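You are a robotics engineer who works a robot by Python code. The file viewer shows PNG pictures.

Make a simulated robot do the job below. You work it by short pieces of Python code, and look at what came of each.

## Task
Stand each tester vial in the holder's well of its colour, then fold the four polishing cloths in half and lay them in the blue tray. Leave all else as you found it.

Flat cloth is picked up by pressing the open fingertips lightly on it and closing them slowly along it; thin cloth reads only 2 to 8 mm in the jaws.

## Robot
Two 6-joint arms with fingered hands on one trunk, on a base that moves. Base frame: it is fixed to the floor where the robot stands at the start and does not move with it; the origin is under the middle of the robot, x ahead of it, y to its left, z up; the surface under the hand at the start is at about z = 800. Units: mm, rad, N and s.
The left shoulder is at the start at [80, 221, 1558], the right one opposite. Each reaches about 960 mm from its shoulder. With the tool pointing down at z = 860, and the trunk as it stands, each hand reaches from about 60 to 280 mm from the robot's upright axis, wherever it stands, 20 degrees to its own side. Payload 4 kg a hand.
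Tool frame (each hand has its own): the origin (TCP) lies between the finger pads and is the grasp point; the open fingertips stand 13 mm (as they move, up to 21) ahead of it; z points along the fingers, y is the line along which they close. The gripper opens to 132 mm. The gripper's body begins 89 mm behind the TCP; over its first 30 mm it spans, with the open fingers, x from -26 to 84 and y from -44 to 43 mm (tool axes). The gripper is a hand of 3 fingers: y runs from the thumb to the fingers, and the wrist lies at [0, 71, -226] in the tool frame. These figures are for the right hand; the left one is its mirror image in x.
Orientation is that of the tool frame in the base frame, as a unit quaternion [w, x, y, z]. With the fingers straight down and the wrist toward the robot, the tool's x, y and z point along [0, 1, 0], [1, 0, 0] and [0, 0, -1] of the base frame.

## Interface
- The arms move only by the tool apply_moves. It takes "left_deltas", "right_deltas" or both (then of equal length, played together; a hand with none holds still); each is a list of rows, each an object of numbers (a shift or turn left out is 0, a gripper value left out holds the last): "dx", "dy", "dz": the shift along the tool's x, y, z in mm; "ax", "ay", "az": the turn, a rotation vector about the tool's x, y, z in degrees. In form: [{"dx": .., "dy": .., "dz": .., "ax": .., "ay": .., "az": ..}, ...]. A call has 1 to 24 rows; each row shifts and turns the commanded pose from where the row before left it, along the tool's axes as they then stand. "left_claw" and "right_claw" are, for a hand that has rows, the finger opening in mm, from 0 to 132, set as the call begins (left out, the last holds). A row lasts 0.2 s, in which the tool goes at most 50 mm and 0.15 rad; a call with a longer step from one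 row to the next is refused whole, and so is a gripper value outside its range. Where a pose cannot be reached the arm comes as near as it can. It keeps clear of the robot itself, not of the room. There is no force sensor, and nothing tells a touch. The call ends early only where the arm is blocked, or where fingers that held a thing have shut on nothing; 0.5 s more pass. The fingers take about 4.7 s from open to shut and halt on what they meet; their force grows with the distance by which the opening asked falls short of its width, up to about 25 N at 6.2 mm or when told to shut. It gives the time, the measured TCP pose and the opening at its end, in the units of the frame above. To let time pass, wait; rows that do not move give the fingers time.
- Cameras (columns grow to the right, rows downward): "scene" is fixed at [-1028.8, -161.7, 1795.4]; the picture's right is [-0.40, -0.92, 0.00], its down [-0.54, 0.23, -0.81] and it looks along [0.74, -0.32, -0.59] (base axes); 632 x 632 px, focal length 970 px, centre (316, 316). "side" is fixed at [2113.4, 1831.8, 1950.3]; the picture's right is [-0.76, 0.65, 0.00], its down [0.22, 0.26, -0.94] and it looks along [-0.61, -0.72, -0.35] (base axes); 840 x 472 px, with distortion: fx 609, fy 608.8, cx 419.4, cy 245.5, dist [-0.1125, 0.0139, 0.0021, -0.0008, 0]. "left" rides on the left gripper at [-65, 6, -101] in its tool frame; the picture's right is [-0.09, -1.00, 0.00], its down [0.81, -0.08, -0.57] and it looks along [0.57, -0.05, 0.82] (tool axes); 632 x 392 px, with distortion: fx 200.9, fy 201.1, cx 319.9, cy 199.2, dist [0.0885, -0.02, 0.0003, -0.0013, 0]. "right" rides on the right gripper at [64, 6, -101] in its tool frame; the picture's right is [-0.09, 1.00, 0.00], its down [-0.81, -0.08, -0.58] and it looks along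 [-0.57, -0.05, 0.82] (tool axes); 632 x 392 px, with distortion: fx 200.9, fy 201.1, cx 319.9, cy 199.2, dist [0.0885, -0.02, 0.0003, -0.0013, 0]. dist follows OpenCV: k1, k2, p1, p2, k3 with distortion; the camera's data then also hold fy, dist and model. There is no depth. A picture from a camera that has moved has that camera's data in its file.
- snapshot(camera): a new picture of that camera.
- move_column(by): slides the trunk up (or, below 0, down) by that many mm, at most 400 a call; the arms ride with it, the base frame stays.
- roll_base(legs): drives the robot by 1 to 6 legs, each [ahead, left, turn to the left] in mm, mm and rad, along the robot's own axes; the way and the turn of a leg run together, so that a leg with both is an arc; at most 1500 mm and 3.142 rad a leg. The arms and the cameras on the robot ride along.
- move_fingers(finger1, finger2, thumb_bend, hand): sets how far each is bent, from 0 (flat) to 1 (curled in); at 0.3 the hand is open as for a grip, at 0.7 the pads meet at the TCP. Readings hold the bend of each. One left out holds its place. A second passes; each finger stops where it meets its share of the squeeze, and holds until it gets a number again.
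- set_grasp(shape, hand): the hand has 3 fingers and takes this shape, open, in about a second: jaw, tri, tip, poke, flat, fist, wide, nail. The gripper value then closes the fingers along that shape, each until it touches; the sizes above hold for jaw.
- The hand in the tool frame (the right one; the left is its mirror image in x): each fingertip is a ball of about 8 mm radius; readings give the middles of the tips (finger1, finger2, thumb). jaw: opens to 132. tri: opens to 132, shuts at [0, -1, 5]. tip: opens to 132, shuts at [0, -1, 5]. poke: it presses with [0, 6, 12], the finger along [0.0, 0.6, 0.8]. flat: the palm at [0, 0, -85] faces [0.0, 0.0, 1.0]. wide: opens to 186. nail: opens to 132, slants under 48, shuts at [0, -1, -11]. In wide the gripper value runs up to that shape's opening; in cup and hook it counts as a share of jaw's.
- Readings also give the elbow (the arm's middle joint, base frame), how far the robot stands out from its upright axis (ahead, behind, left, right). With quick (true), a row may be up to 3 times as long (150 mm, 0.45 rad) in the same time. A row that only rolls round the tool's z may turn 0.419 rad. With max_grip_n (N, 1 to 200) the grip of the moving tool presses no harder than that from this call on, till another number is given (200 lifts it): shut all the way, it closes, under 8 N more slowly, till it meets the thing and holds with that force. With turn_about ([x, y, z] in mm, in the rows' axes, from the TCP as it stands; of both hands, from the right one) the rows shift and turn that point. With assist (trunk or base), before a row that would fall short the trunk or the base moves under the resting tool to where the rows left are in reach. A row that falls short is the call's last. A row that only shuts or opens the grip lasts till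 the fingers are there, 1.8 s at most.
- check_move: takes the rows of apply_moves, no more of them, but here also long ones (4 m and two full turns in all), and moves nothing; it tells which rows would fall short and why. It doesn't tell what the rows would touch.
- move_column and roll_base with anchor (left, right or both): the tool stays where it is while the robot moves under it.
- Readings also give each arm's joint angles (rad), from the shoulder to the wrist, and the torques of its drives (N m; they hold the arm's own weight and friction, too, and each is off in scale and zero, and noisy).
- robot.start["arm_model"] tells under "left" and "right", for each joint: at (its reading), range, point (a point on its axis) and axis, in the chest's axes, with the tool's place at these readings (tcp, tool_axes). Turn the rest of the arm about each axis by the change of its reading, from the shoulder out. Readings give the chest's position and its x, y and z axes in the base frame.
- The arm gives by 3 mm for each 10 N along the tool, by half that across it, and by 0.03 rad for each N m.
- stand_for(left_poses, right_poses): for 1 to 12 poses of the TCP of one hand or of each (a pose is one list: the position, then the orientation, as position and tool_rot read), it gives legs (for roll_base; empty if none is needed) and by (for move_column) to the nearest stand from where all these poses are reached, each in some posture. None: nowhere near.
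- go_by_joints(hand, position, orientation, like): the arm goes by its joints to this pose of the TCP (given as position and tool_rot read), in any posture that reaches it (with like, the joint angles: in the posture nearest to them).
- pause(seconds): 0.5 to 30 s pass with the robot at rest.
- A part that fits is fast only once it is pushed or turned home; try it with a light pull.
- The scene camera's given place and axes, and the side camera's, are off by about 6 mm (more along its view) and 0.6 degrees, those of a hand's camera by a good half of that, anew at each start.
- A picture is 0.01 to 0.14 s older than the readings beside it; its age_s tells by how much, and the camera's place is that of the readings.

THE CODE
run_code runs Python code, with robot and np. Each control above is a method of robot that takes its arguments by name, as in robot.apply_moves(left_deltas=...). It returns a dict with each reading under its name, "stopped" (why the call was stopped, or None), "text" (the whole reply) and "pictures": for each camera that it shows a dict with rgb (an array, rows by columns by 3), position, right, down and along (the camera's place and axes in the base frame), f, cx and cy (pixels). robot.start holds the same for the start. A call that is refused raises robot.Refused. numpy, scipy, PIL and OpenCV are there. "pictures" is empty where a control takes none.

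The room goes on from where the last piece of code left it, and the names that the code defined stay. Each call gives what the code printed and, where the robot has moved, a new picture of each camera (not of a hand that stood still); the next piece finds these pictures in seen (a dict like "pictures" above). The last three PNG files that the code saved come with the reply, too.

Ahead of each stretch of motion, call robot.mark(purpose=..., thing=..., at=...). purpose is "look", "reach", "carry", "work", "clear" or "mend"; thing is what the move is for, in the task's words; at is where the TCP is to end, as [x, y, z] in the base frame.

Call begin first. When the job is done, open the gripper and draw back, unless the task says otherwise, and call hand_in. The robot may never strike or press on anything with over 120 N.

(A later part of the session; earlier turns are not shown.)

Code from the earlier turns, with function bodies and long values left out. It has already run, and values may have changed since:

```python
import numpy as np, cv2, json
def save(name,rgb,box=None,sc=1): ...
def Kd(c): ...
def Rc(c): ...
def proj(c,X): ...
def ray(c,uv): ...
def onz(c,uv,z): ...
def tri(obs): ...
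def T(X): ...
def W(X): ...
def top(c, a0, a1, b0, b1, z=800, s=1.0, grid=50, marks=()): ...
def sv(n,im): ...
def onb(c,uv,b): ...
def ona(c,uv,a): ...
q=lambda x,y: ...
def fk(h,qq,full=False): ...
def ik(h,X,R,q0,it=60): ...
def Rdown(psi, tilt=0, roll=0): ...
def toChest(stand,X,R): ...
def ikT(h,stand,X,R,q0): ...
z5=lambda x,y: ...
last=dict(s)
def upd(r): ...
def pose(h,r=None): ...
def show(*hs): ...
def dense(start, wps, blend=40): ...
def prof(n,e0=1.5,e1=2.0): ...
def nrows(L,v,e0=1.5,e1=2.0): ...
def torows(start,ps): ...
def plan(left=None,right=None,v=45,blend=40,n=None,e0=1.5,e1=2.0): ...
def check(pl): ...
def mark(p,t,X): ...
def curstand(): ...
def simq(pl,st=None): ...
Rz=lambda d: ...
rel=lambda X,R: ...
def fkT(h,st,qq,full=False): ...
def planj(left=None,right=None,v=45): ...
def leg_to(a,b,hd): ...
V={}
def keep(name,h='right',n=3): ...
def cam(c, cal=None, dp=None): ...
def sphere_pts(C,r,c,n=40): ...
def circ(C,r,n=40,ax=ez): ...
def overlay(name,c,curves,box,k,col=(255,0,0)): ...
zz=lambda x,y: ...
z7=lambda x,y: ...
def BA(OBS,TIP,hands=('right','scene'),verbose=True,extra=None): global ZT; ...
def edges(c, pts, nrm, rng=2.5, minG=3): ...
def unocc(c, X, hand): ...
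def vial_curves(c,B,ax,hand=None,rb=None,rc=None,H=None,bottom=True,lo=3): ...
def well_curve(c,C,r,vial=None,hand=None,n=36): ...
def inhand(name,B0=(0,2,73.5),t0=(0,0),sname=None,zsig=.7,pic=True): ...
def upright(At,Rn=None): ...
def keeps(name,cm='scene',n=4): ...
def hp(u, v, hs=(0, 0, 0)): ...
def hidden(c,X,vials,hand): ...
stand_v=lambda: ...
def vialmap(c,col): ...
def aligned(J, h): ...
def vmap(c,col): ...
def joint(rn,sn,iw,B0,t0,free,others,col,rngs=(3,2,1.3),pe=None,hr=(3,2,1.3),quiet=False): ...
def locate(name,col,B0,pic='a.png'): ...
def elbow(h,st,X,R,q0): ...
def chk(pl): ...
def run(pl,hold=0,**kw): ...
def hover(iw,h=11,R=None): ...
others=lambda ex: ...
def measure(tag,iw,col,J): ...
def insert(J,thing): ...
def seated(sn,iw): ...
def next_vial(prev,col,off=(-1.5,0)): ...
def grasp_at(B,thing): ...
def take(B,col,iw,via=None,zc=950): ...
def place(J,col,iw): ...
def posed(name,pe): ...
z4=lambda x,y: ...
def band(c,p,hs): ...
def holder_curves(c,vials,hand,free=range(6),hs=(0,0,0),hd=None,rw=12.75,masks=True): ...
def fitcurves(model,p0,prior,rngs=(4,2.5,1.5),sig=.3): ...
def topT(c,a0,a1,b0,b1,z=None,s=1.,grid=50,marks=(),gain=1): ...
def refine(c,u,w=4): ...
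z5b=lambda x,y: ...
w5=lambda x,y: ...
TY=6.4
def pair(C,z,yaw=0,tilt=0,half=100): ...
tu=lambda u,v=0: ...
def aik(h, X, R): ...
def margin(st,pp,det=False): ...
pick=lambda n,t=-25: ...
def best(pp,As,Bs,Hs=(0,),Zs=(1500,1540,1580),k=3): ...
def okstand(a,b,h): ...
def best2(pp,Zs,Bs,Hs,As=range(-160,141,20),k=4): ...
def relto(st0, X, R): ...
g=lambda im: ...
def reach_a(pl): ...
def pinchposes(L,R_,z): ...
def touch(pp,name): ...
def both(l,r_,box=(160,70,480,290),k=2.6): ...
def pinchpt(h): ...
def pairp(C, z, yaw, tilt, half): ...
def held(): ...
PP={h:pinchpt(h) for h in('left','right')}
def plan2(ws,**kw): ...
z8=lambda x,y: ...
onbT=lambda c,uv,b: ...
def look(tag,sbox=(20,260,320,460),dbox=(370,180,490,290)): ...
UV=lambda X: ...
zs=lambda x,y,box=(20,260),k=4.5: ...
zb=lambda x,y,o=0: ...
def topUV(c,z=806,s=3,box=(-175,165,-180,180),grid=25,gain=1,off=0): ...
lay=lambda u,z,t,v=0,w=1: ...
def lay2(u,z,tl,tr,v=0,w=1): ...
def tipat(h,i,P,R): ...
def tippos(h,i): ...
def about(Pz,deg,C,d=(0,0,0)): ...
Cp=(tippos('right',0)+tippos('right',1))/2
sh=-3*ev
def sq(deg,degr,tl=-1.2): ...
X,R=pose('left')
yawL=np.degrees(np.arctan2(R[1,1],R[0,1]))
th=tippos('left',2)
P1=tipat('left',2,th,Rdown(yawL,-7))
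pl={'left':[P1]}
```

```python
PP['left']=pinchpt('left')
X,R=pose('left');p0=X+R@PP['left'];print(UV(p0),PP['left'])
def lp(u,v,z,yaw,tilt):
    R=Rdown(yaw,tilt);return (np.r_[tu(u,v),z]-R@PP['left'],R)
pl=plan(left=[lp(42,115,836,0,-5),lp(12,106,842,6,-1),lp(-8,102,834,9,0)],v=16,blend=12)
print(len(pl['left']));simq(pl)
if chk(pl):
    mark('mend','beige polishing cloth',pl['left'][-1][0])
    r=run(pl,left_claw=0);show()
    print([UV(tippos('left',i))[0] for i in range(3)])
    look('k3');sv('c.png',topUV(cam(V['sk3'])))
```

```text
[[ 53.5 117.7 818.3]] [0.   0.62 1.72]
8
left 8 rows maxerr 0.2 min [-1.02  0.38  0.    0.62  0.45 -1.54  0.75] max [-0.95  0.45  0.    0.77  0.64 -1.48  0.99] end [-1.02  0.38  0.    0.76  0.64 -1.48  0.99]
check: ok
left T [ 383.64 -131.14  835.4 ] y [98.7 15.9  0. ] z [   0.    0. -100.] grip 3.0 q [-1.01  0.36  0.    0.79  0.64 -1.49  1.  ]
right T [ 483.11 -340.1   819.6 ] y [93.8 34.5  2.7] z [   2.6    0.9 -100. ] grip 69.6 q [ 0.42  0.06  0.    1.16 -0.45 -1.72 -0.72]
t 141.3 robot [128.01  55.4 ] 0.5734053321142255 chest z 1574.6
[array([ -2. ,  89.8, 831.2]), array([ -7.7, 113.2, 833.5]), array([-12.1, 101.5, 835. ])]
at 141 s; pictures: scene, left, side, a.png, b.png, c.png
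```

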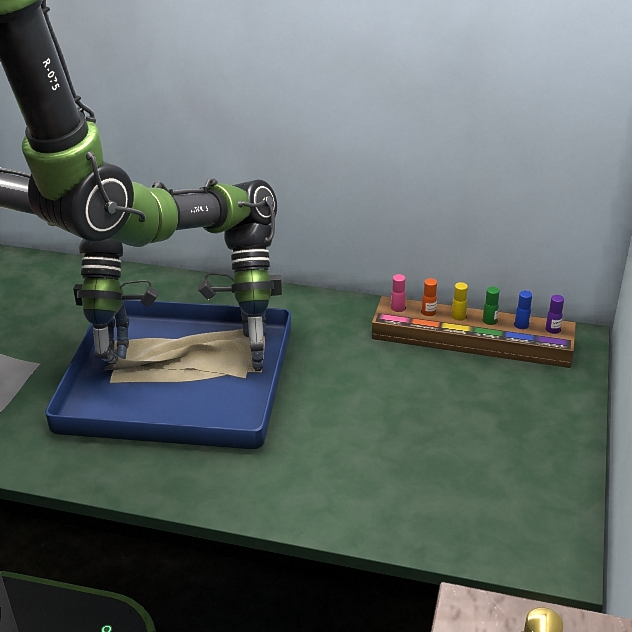

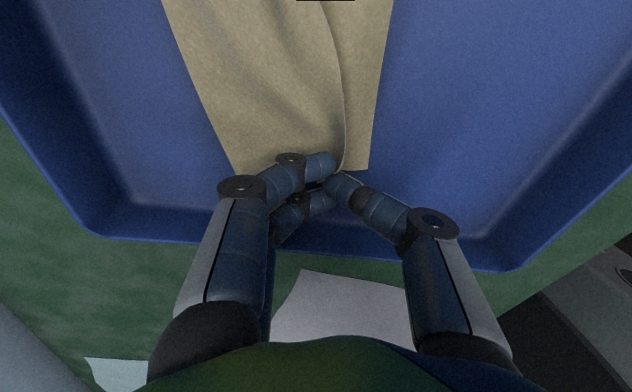

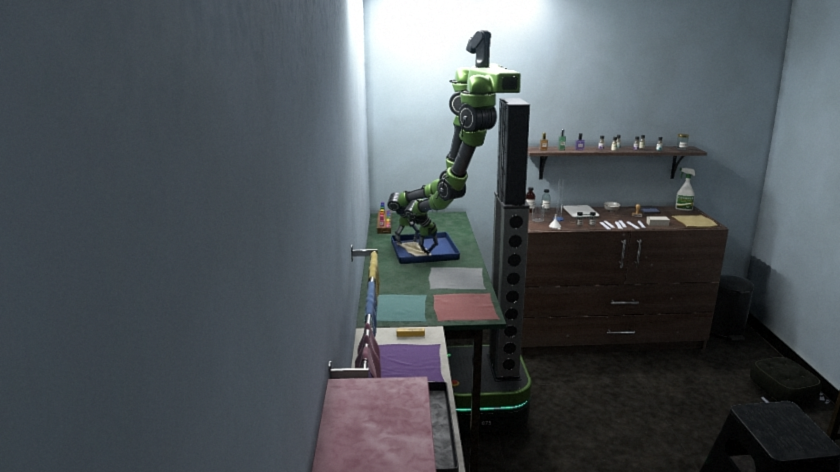

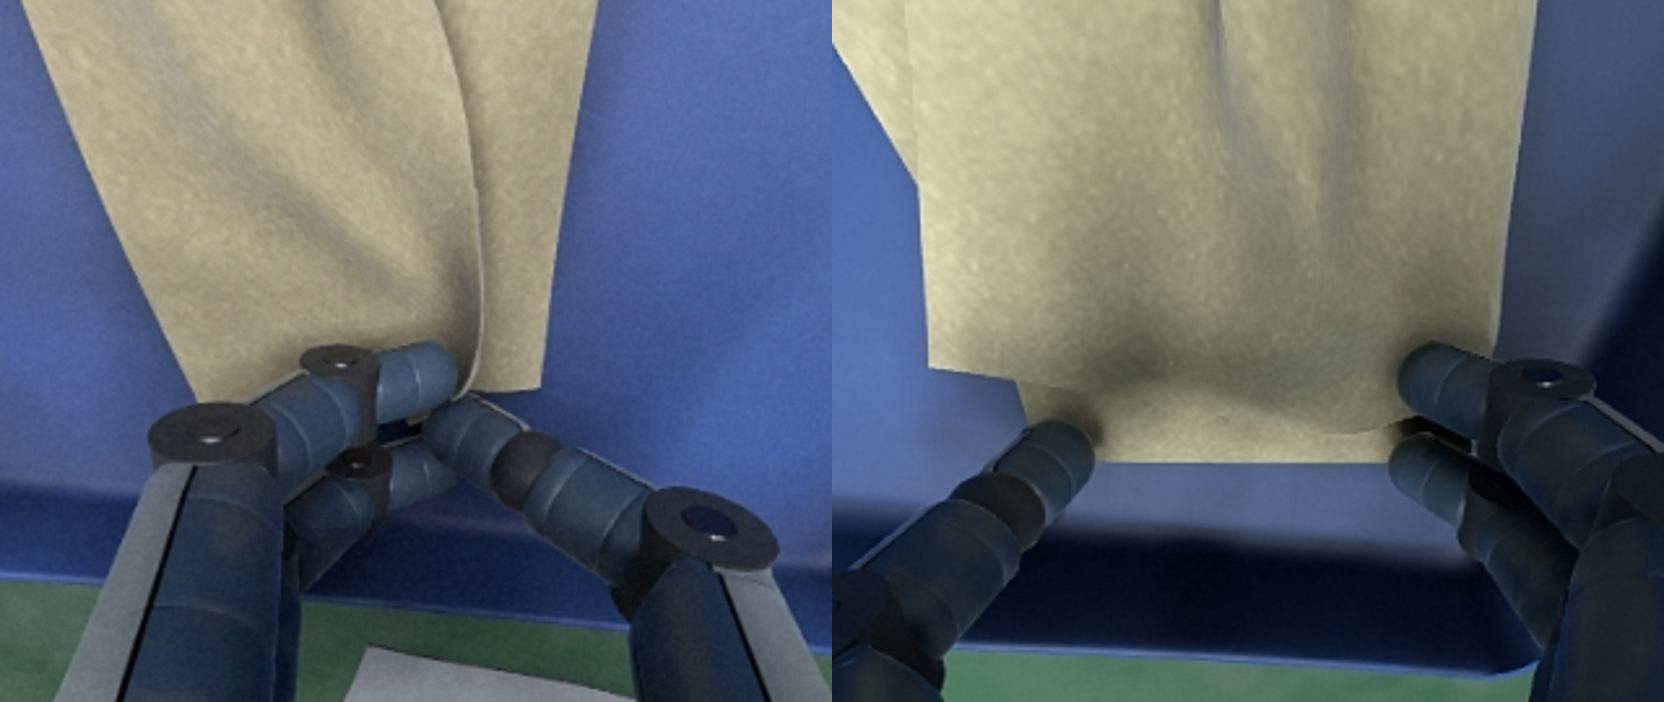

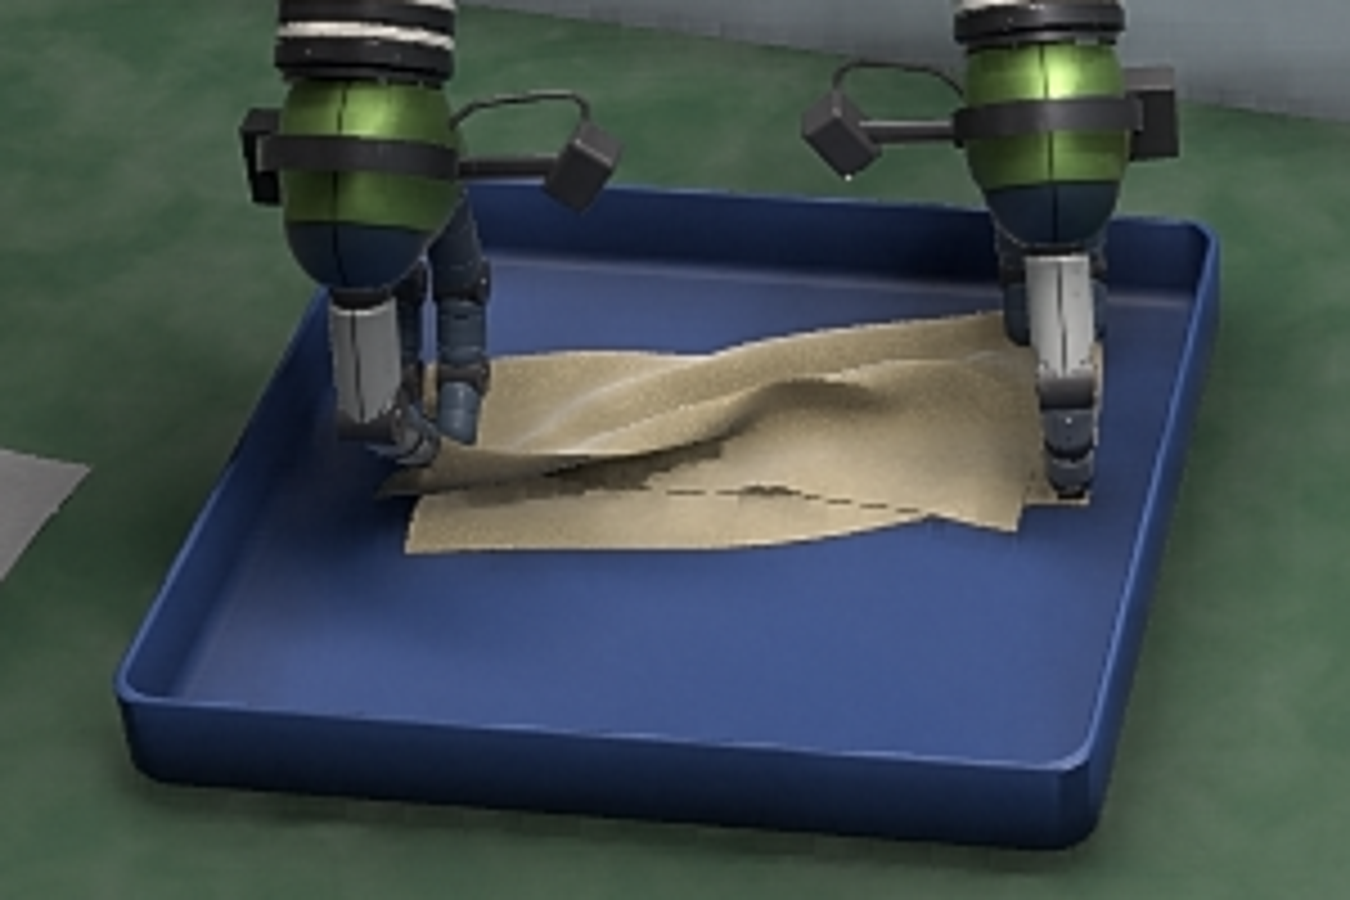

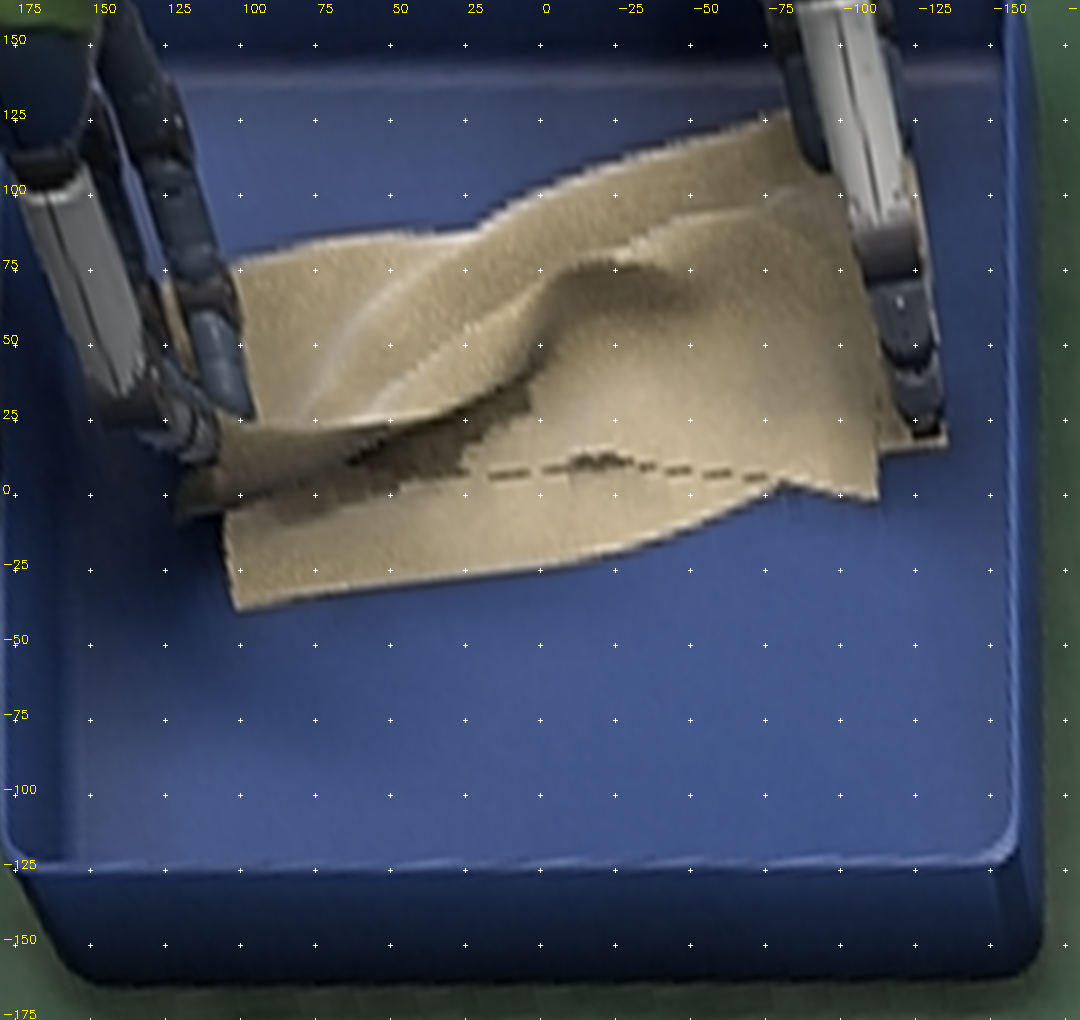

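```python
A=topUV(cam(V['k3r']),z=807,s=6,box=(-30,135,-160,-40),grid=10)
B=topUV(cam(V['k3l']),z=807,s=6,box=(-60,105,30,150),grid=10)
sv('a.png',np.concatenate([B,A],1))
sv('b.png',topUV(cam(V['sk3']),z=807,s=5,box=(-60,140,-160,160),grid=20,gain=1.2))
```

```text
at 141 s; pictures: a.png, b.png
```

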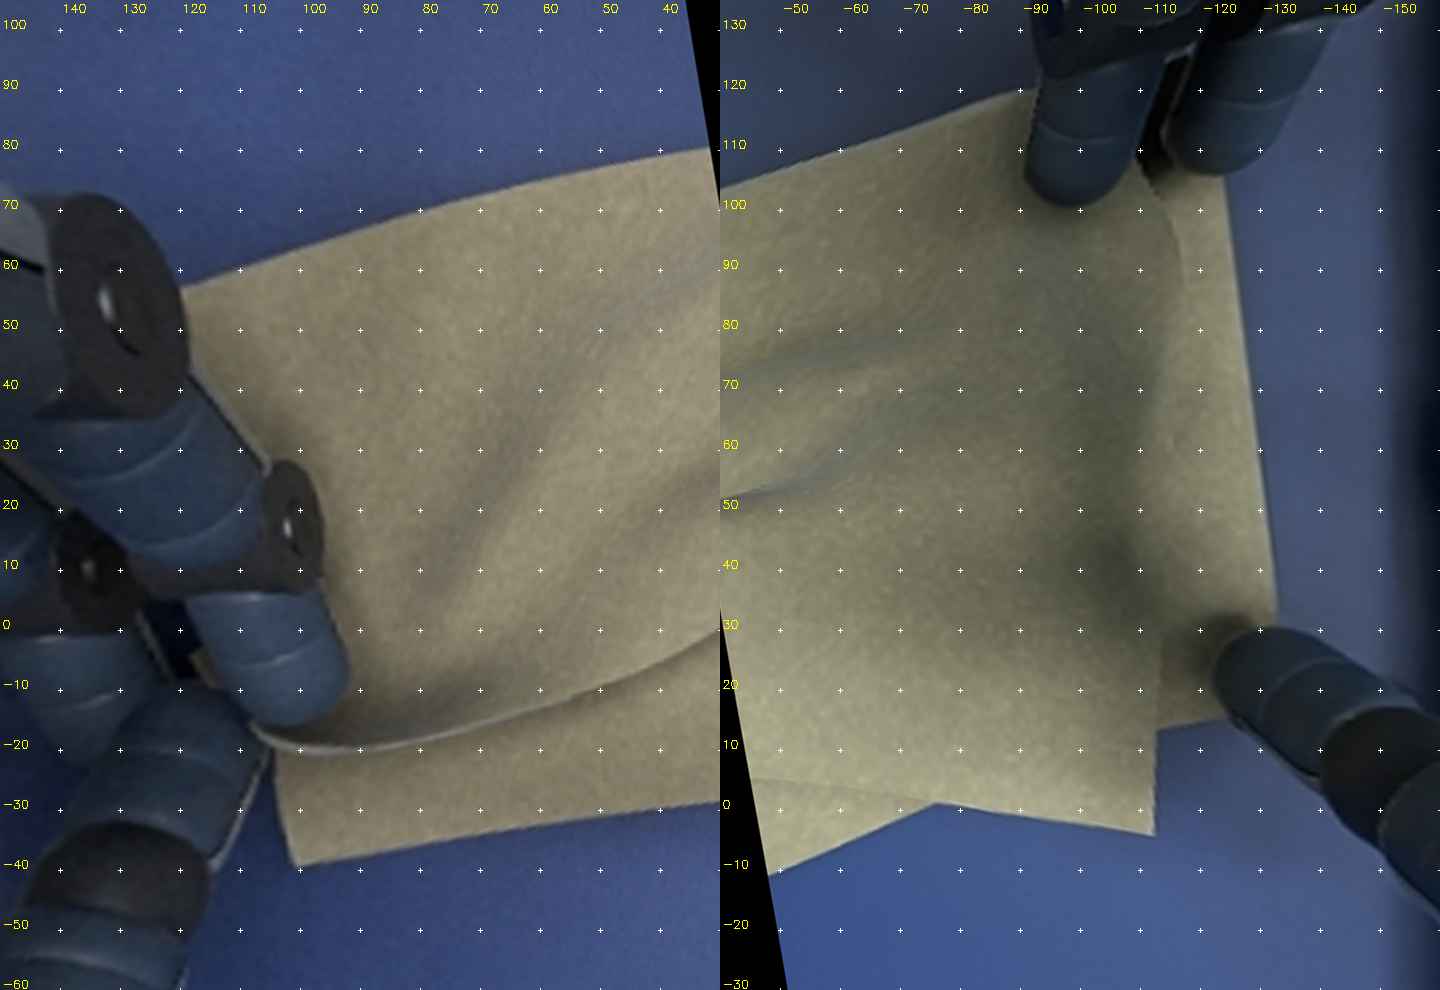

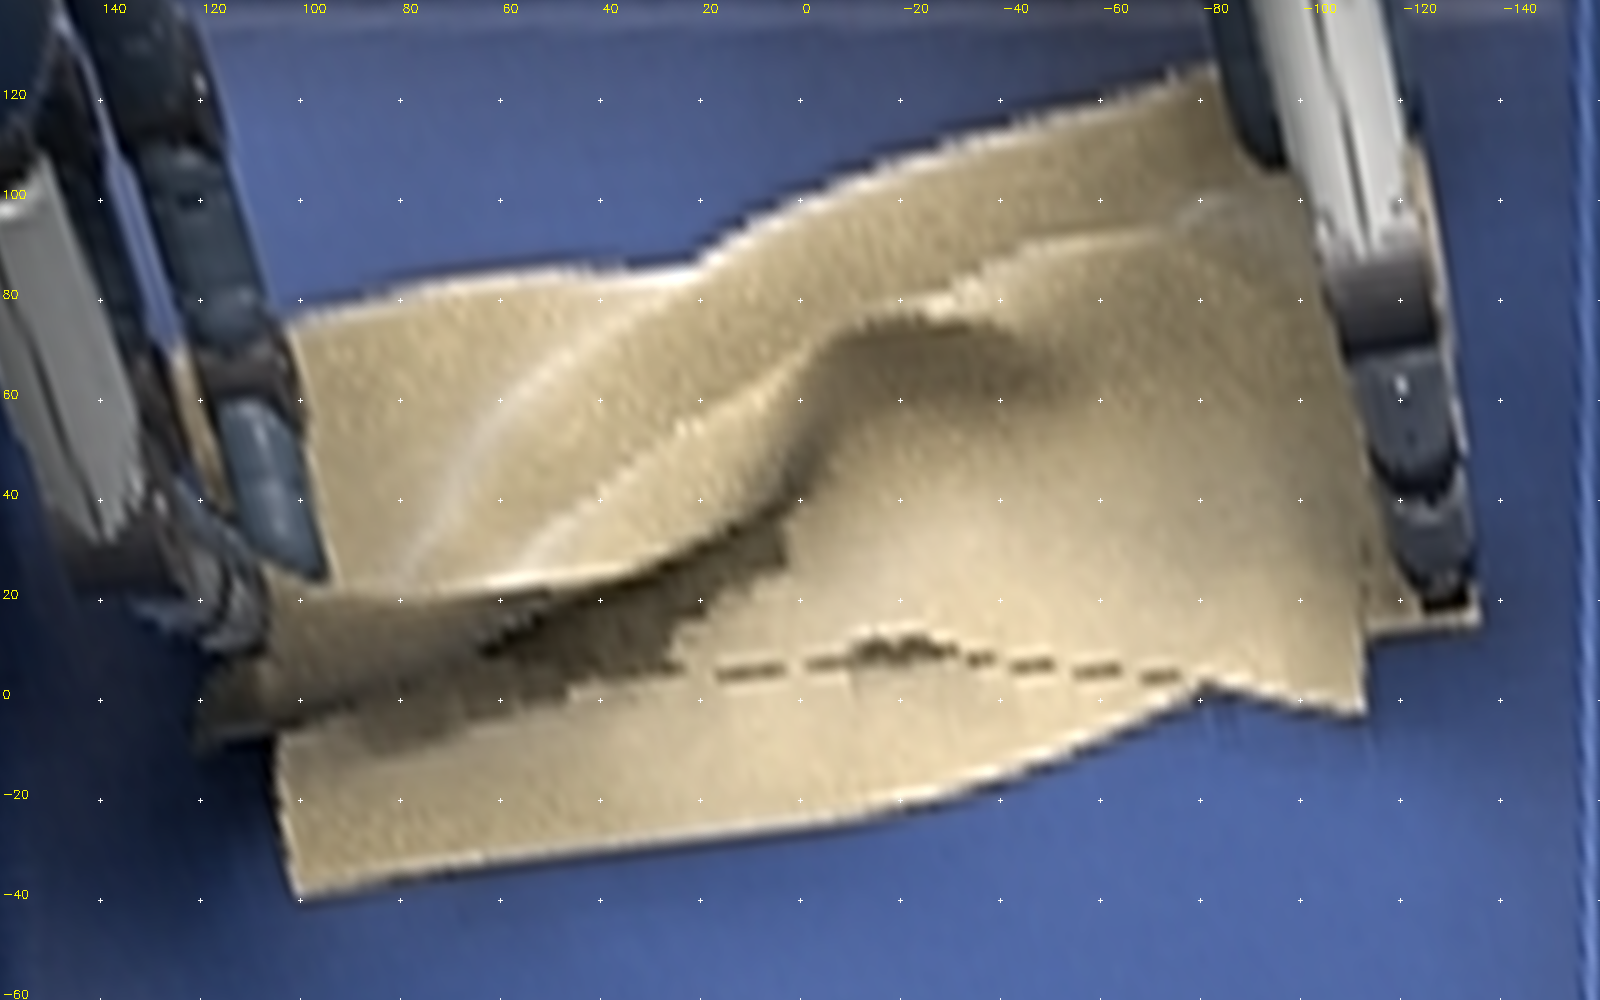

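```python
X,R=pose('right');yr=np.degrees(np.arctan2(R[1,1],R[0,1]));print(yr)
def rt(u,v,z,yaw,tilt): return tipat('right',2,np.r_[tu(u,v),z],Rdown(yaw,tilt))
Pl=pose('left')
Rr=[rt(24,-128,820,yr,-4),rt(17,-118,825,yr-1,-8),rt(7,-106,823,yr-2,-11),rt(3,-103,817,yr-2,-11),rt(3,-103,814.0,yr-2,-11),rt(3,-103,814.0,yr-2,-11)]
Ll=[Pl]*6
for s in(.15,.42,.72,.93,1):
    Rr.append(rt(3+5*s,-103-24*s,814.0,yr-2,-11));Ll.append(lp(-8-34*s**1.5,102-15*min(1,1.3*s),834+13*min(1,1.6*s),9+3*s,0))
pl={'left':Ll,'right':Rr};simq(pl)
if chk(pl):
    mark('mend','beige polishing cloth',Ll[-1][0])
    r=run(pl,left_claw=0,right_claw=70);show()
    for h in('left','right'):print([UV(tippos(h,i))[0] for i in range(3)])
    look('k4');sv('c.png',topUV(cam(V['sk4']),z=807,s=5,box=(-80,140,-160,160),grid=20,gain=1.2))
```

```text
20.21457936677664
left 11 rows maxerr 0.3 min [-1.1   0.33  0.    0.76  0.64 -1.48  0.99] max [-1.02  0.38  0.    0.87  0.67 -1.46  1.13] end [-1.1   0.33  0.    0.87  0.67 -1.46  1.13]
right 11 rows maxerr 0.1 min [ 0.45 -0.12  0.    1.22 -0.44 -1.7  -0.81] max [ 0.55  0.03  0.    1.41 -0.36 -1.62 -0.75] end [ 0.55 -0.07  0.    1.33 -0.38 -1.62 -0.81]
check: ok
left T [ 352.49 -149.34  849.4 ] y [97.8 20.8  0.6] z [   0.7   -0.5 -100. ] grip 3.0 q [-1.09  0.31  0.    0.91  0.67 -1.46  1.13]
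right T [ 466.44 -342.49  826.4 ] y [93.4 30.3 19.2] z [ 18.1   6.4 -98.1] grip 69.6 q [ 0.53 -0.07  0.    1.34 -0.37 -1.63 -0.8 ]
t 144.1 robot [128.01  55.4 ] 0.5161095526011432 chest z 1574.5
[array([-35. ,  75.1, 846.1]), array([-41.2,  98.6, 847.4]), array([-45.1,  86.7, 849. ])]
[array([ 89.2, -97. , 829.8]), array([  94.2, -121. ,  829.5]), array([   8.1, -126.2,  814.4])]
at 144 s; pictures: scene, right, left, side, a.png, b.png, c.png
```

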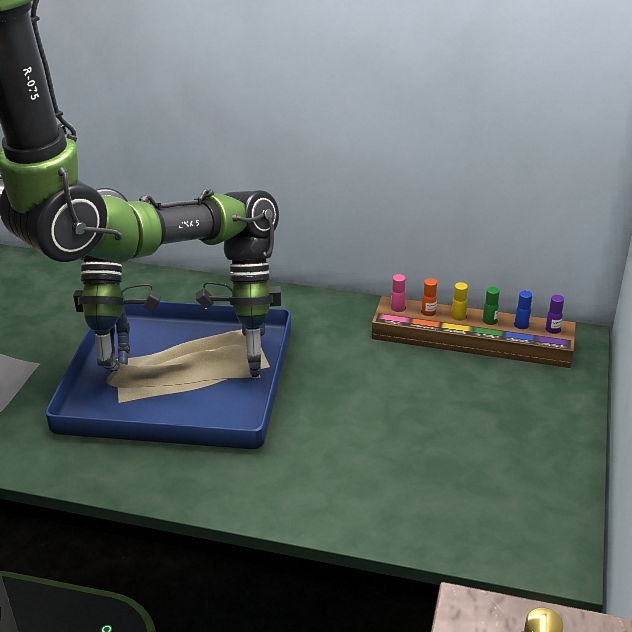

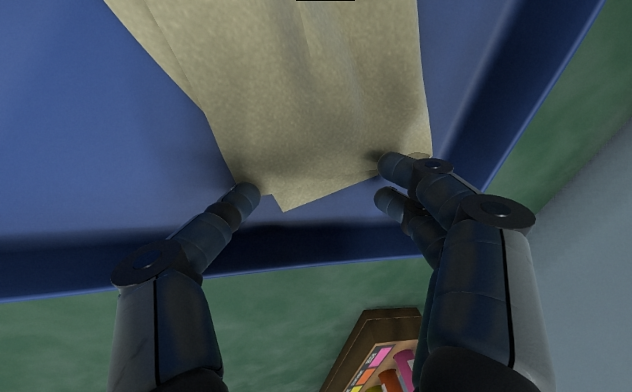

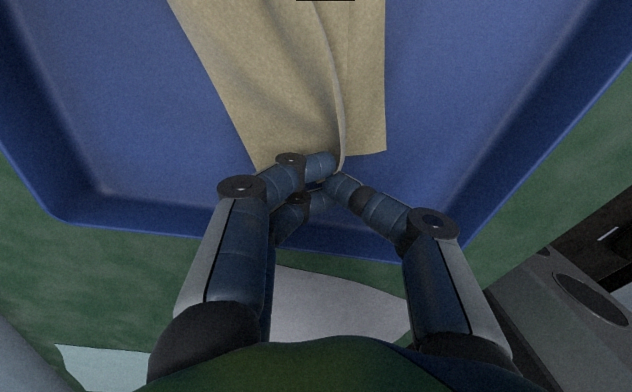

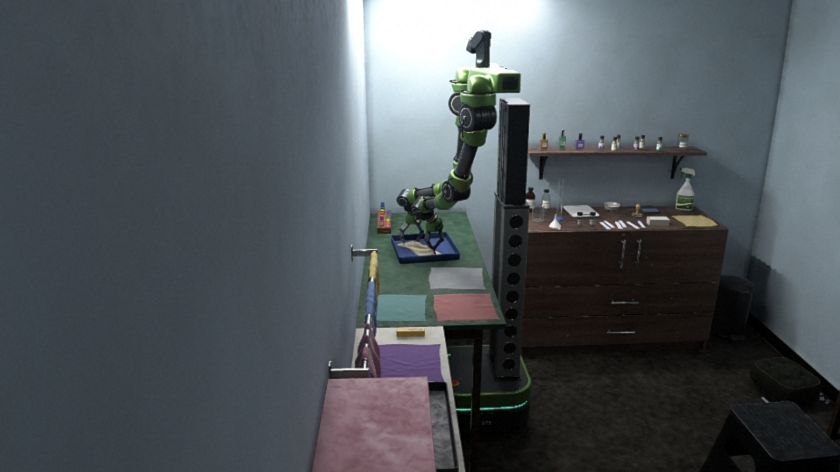

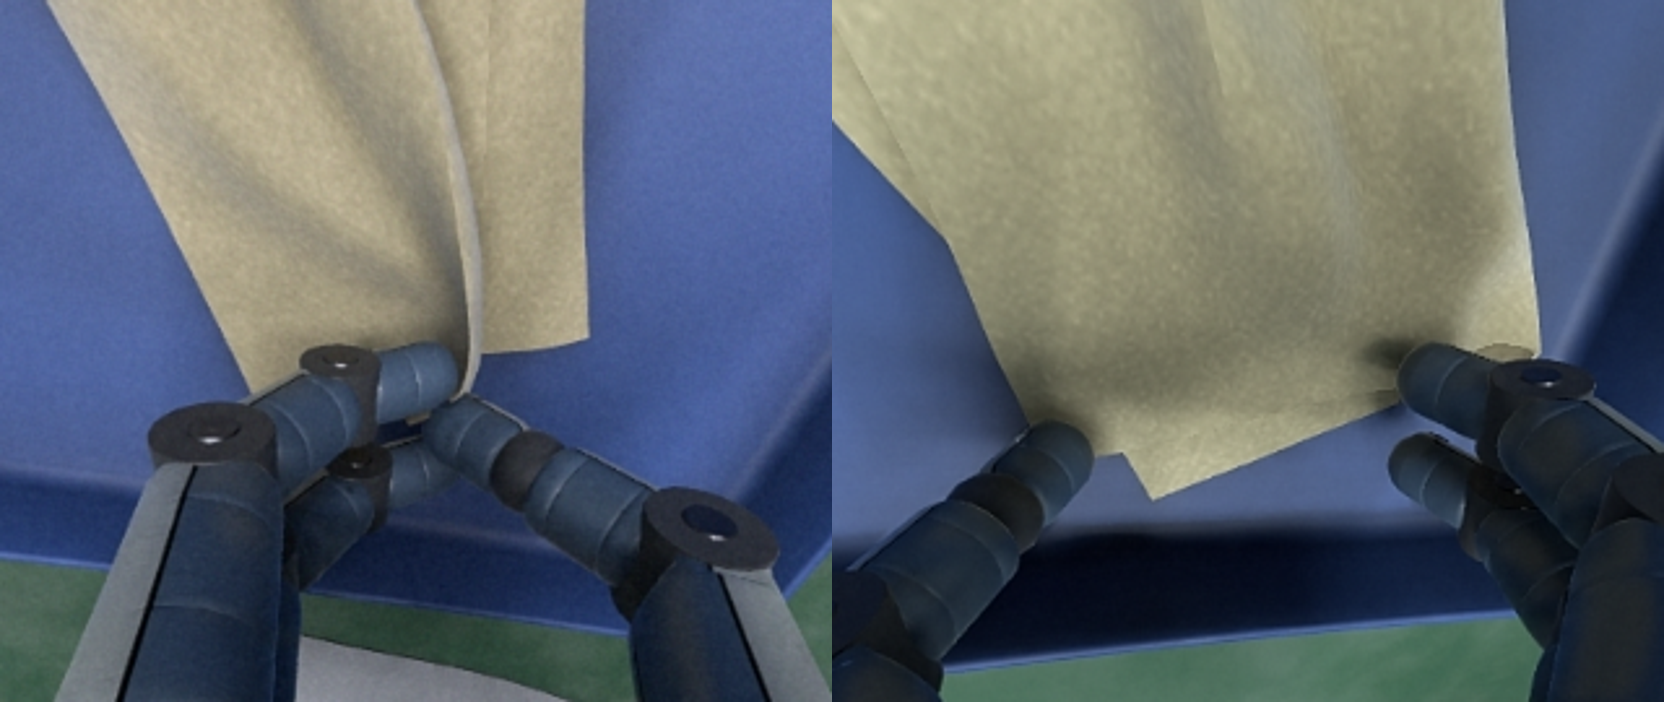

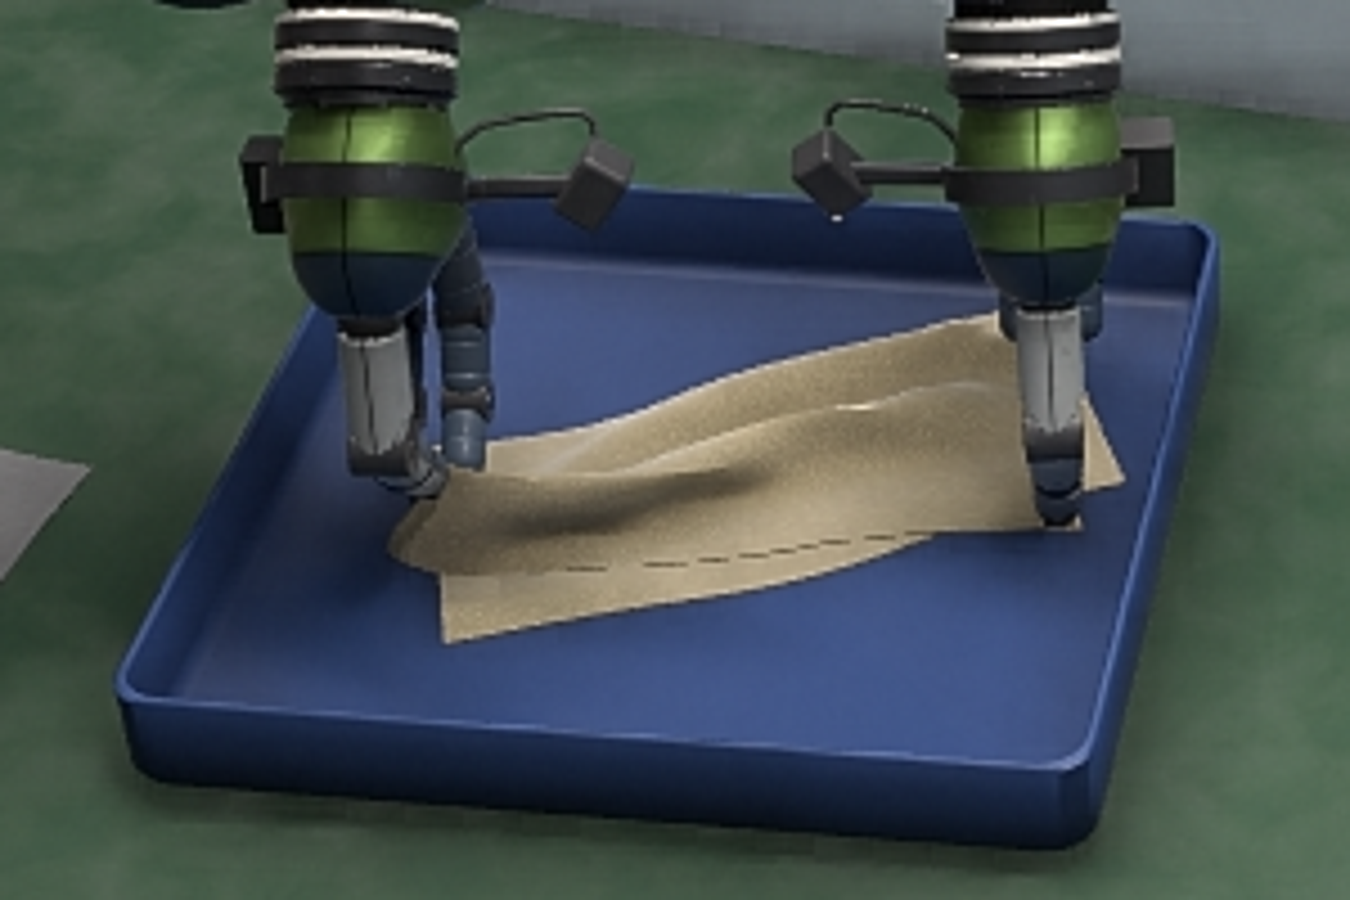

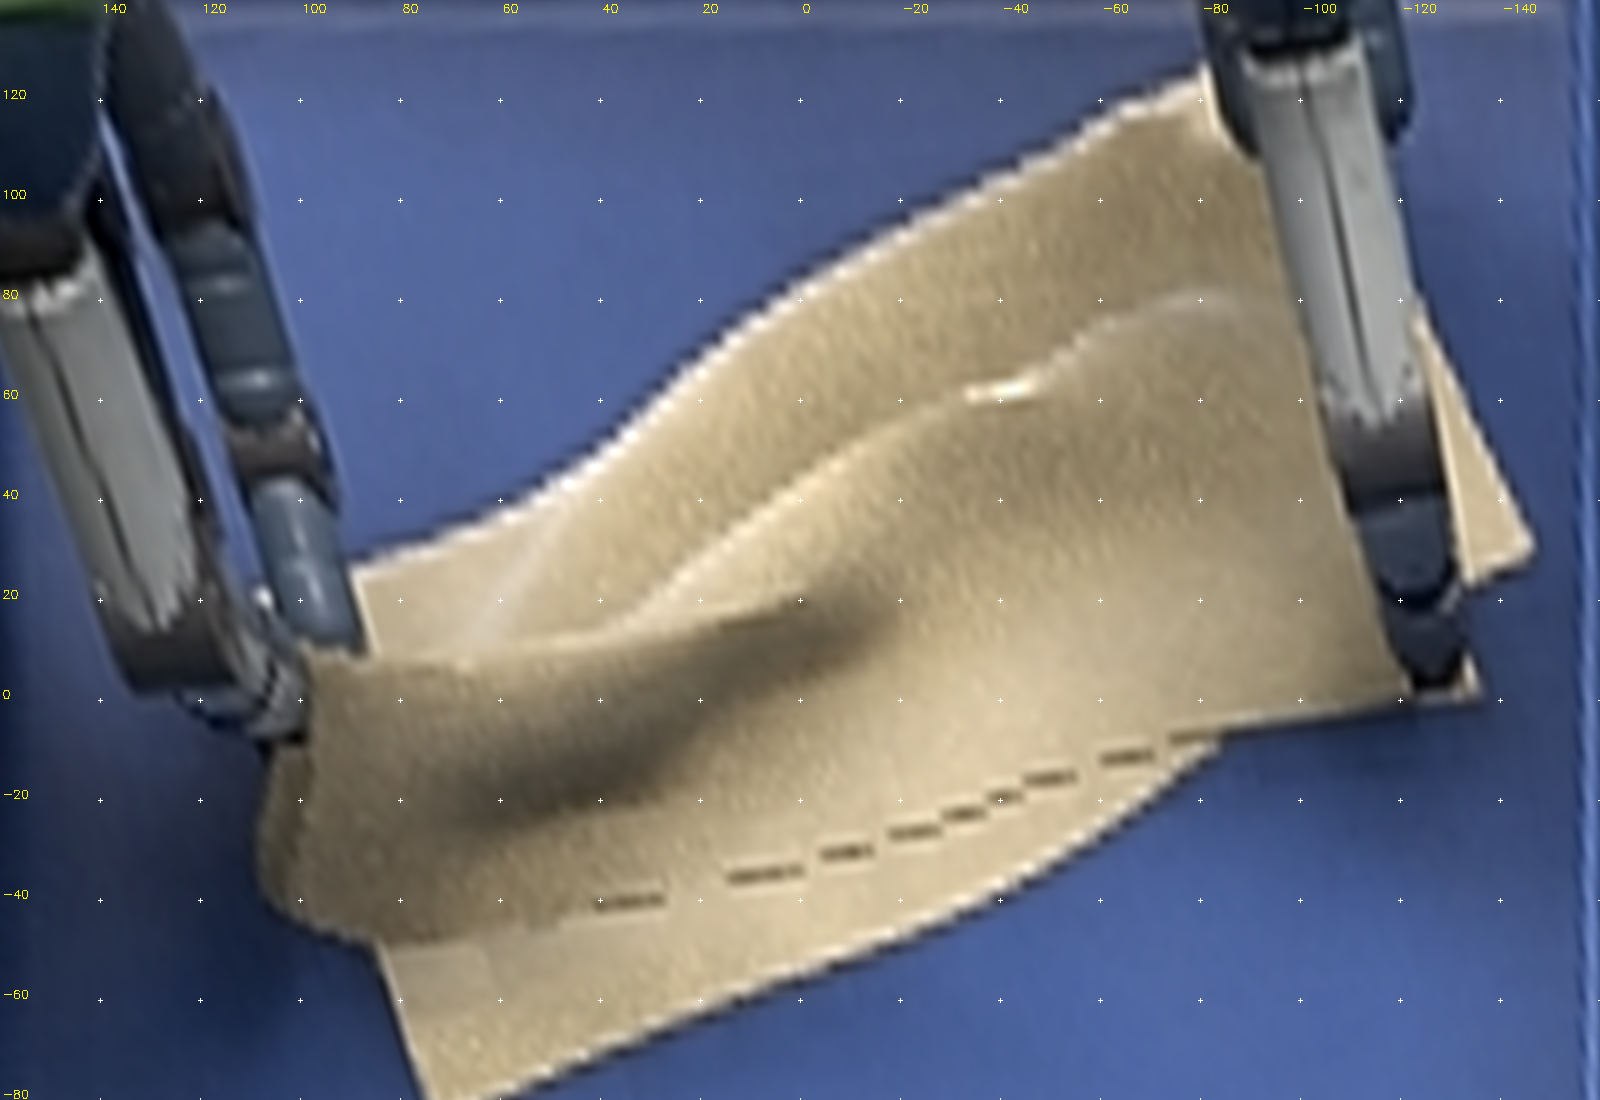

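```python
A=topUV(cam(V['k4r']),z=807,s=6,box=(-40,135,-160,-30),grid=10)
B=topUV(cam(V['k4l']),z=807,s=6,box=(-110,65,0,130),grid=10)
sv('a.png',np.concatenate([B,A],1))
print(last['right_fingertips'],last['left_fingertips'])
print({k:last[k] for k in last if 'bend' in k})
```

```text
[[12.4, 42.8, 5.0], [-12.1, 42.8, 5.1], [0.0, -43.9, 3.6]] [[-12.4, 5.9, 3.4], [11.6, 2.0, 1.9], [0.1, -3.0, 0.4]]
{'left_bend': [0.71, 0.73, 0.78], 'right_bend': [0.49, 0.49, 0.49]}
at 144 s; pictures: a.png
```

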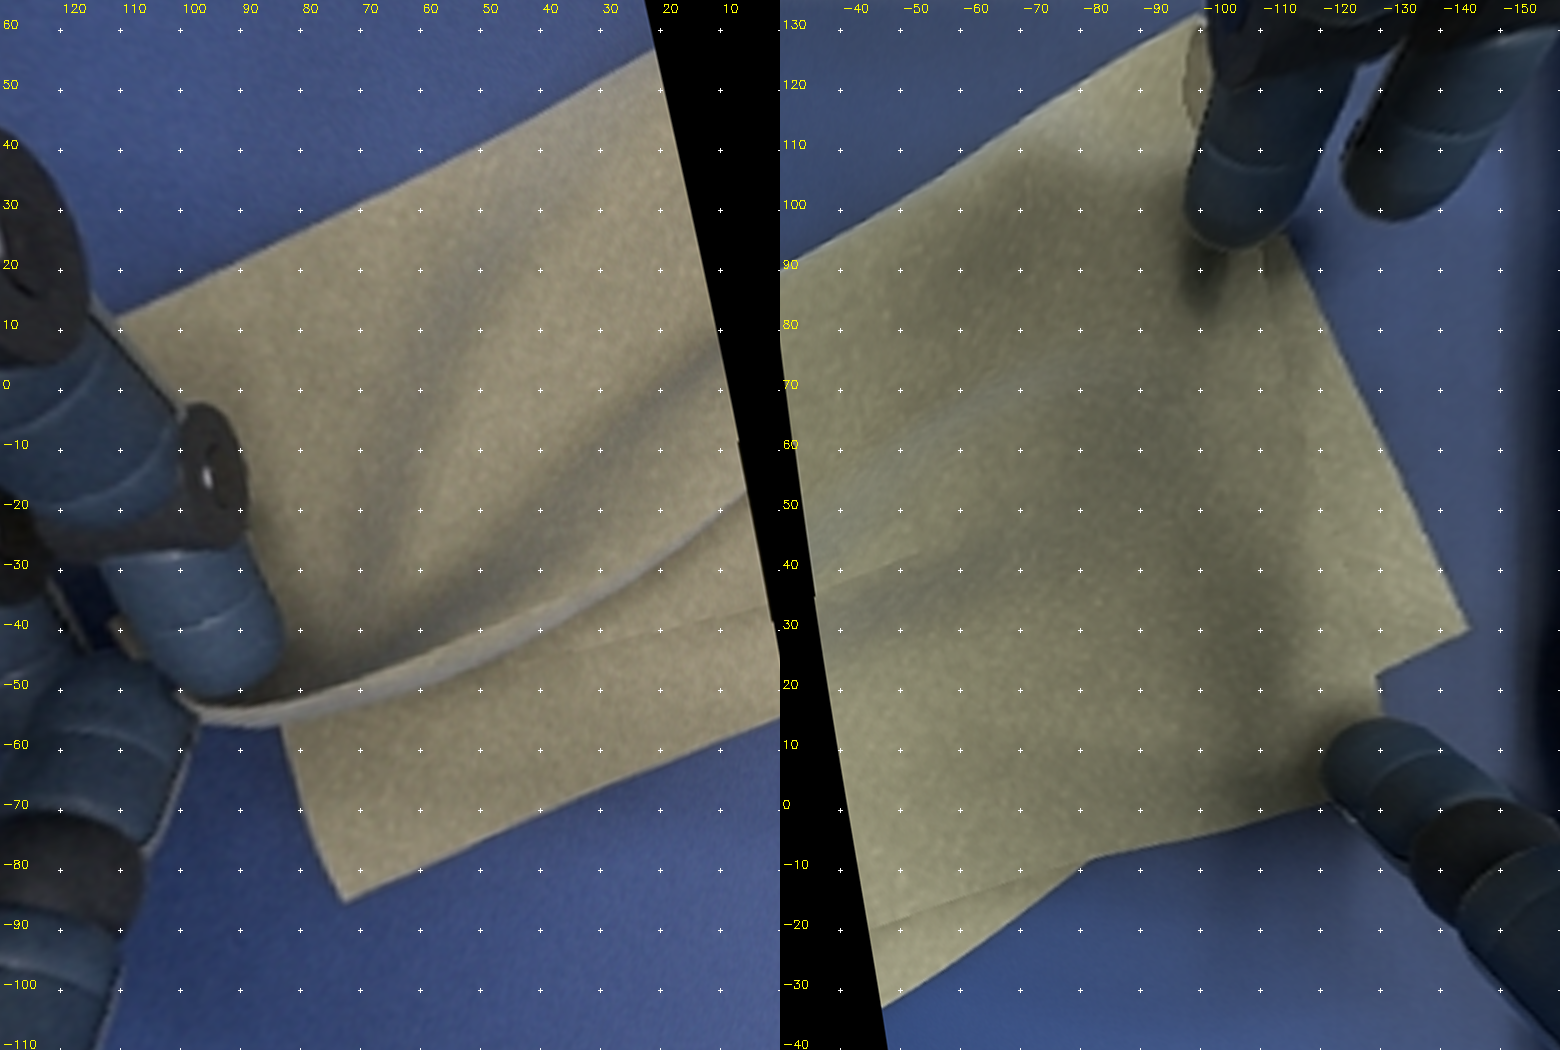

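```python
def rtip(u,v,z,yaw,tilt,op):
    R=Rdown(yaw,tilt);return (np.r_[tu(u,v),z]-R@np.array([0,-(op/2+8.9),3.7]),R)
y0=18.2
ops=[64.4,58.8,53.2,48,48,48]
Rr=[rtip(8-20*s,-126.5-3*s,814.0,y0,t,o) for s,t,o in zip([.2,.5,.8,1,1,1],[-11,-10,-9,-6,-3,-2.2],ops)]
pl={'right':Rr};simq(pl)
if chk(pl):
    mark('mend','beige polishing cloth',Rr[-1][0])
    r=run(pl,right_claw=48);show()
    for h in('right',):print([UV(tippos(h,i))[0] for i in range(3)])
    look('k5');sv('c.png',topUV(cam(V['k5r']),z=807,s=6,box=(-50,125,-160,-30),grid=10))
```

```text
right 6 rows maxerr 0.2 min [ 0.53 -0.09  0.    1.26 -0.48 -1.69 -0.83] max [ 0.58 -0.04  0.    1.35 -0.38 -1.61 -0.78] end [ 0.53 -0.04  0.    1.26 -0.48 -1.69 -0.78]
check: ok
left T [ 352.27 -149.38  848.9 ] y [97.9 20.6  0.6] z [   0.7   -0.5 -100. ] grip 3.0 q [-1.09  0.31  0.    0.9   0.67 -1.46  1.13]
right T [ 438.1  -352.14  819.4 ] y [94.7 31.7  4.4] z [  4.4   0.7 -99.9] grip 47.9 q [ 0.52 -0.05  0.    1.28 -0.48 -1.69 -0.78]
t 145.9 robot [128.01  55.4 ] 0.5734053321142255 chest z 1574.6
[array([  49. , -105.1,  815.8]), array([  53.8, -129.3,  815.8]), array([ -11.6, -131.8,  813.5])]
at 146 s; pictures: scene, right, side, a.png, b.png, c.png
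```

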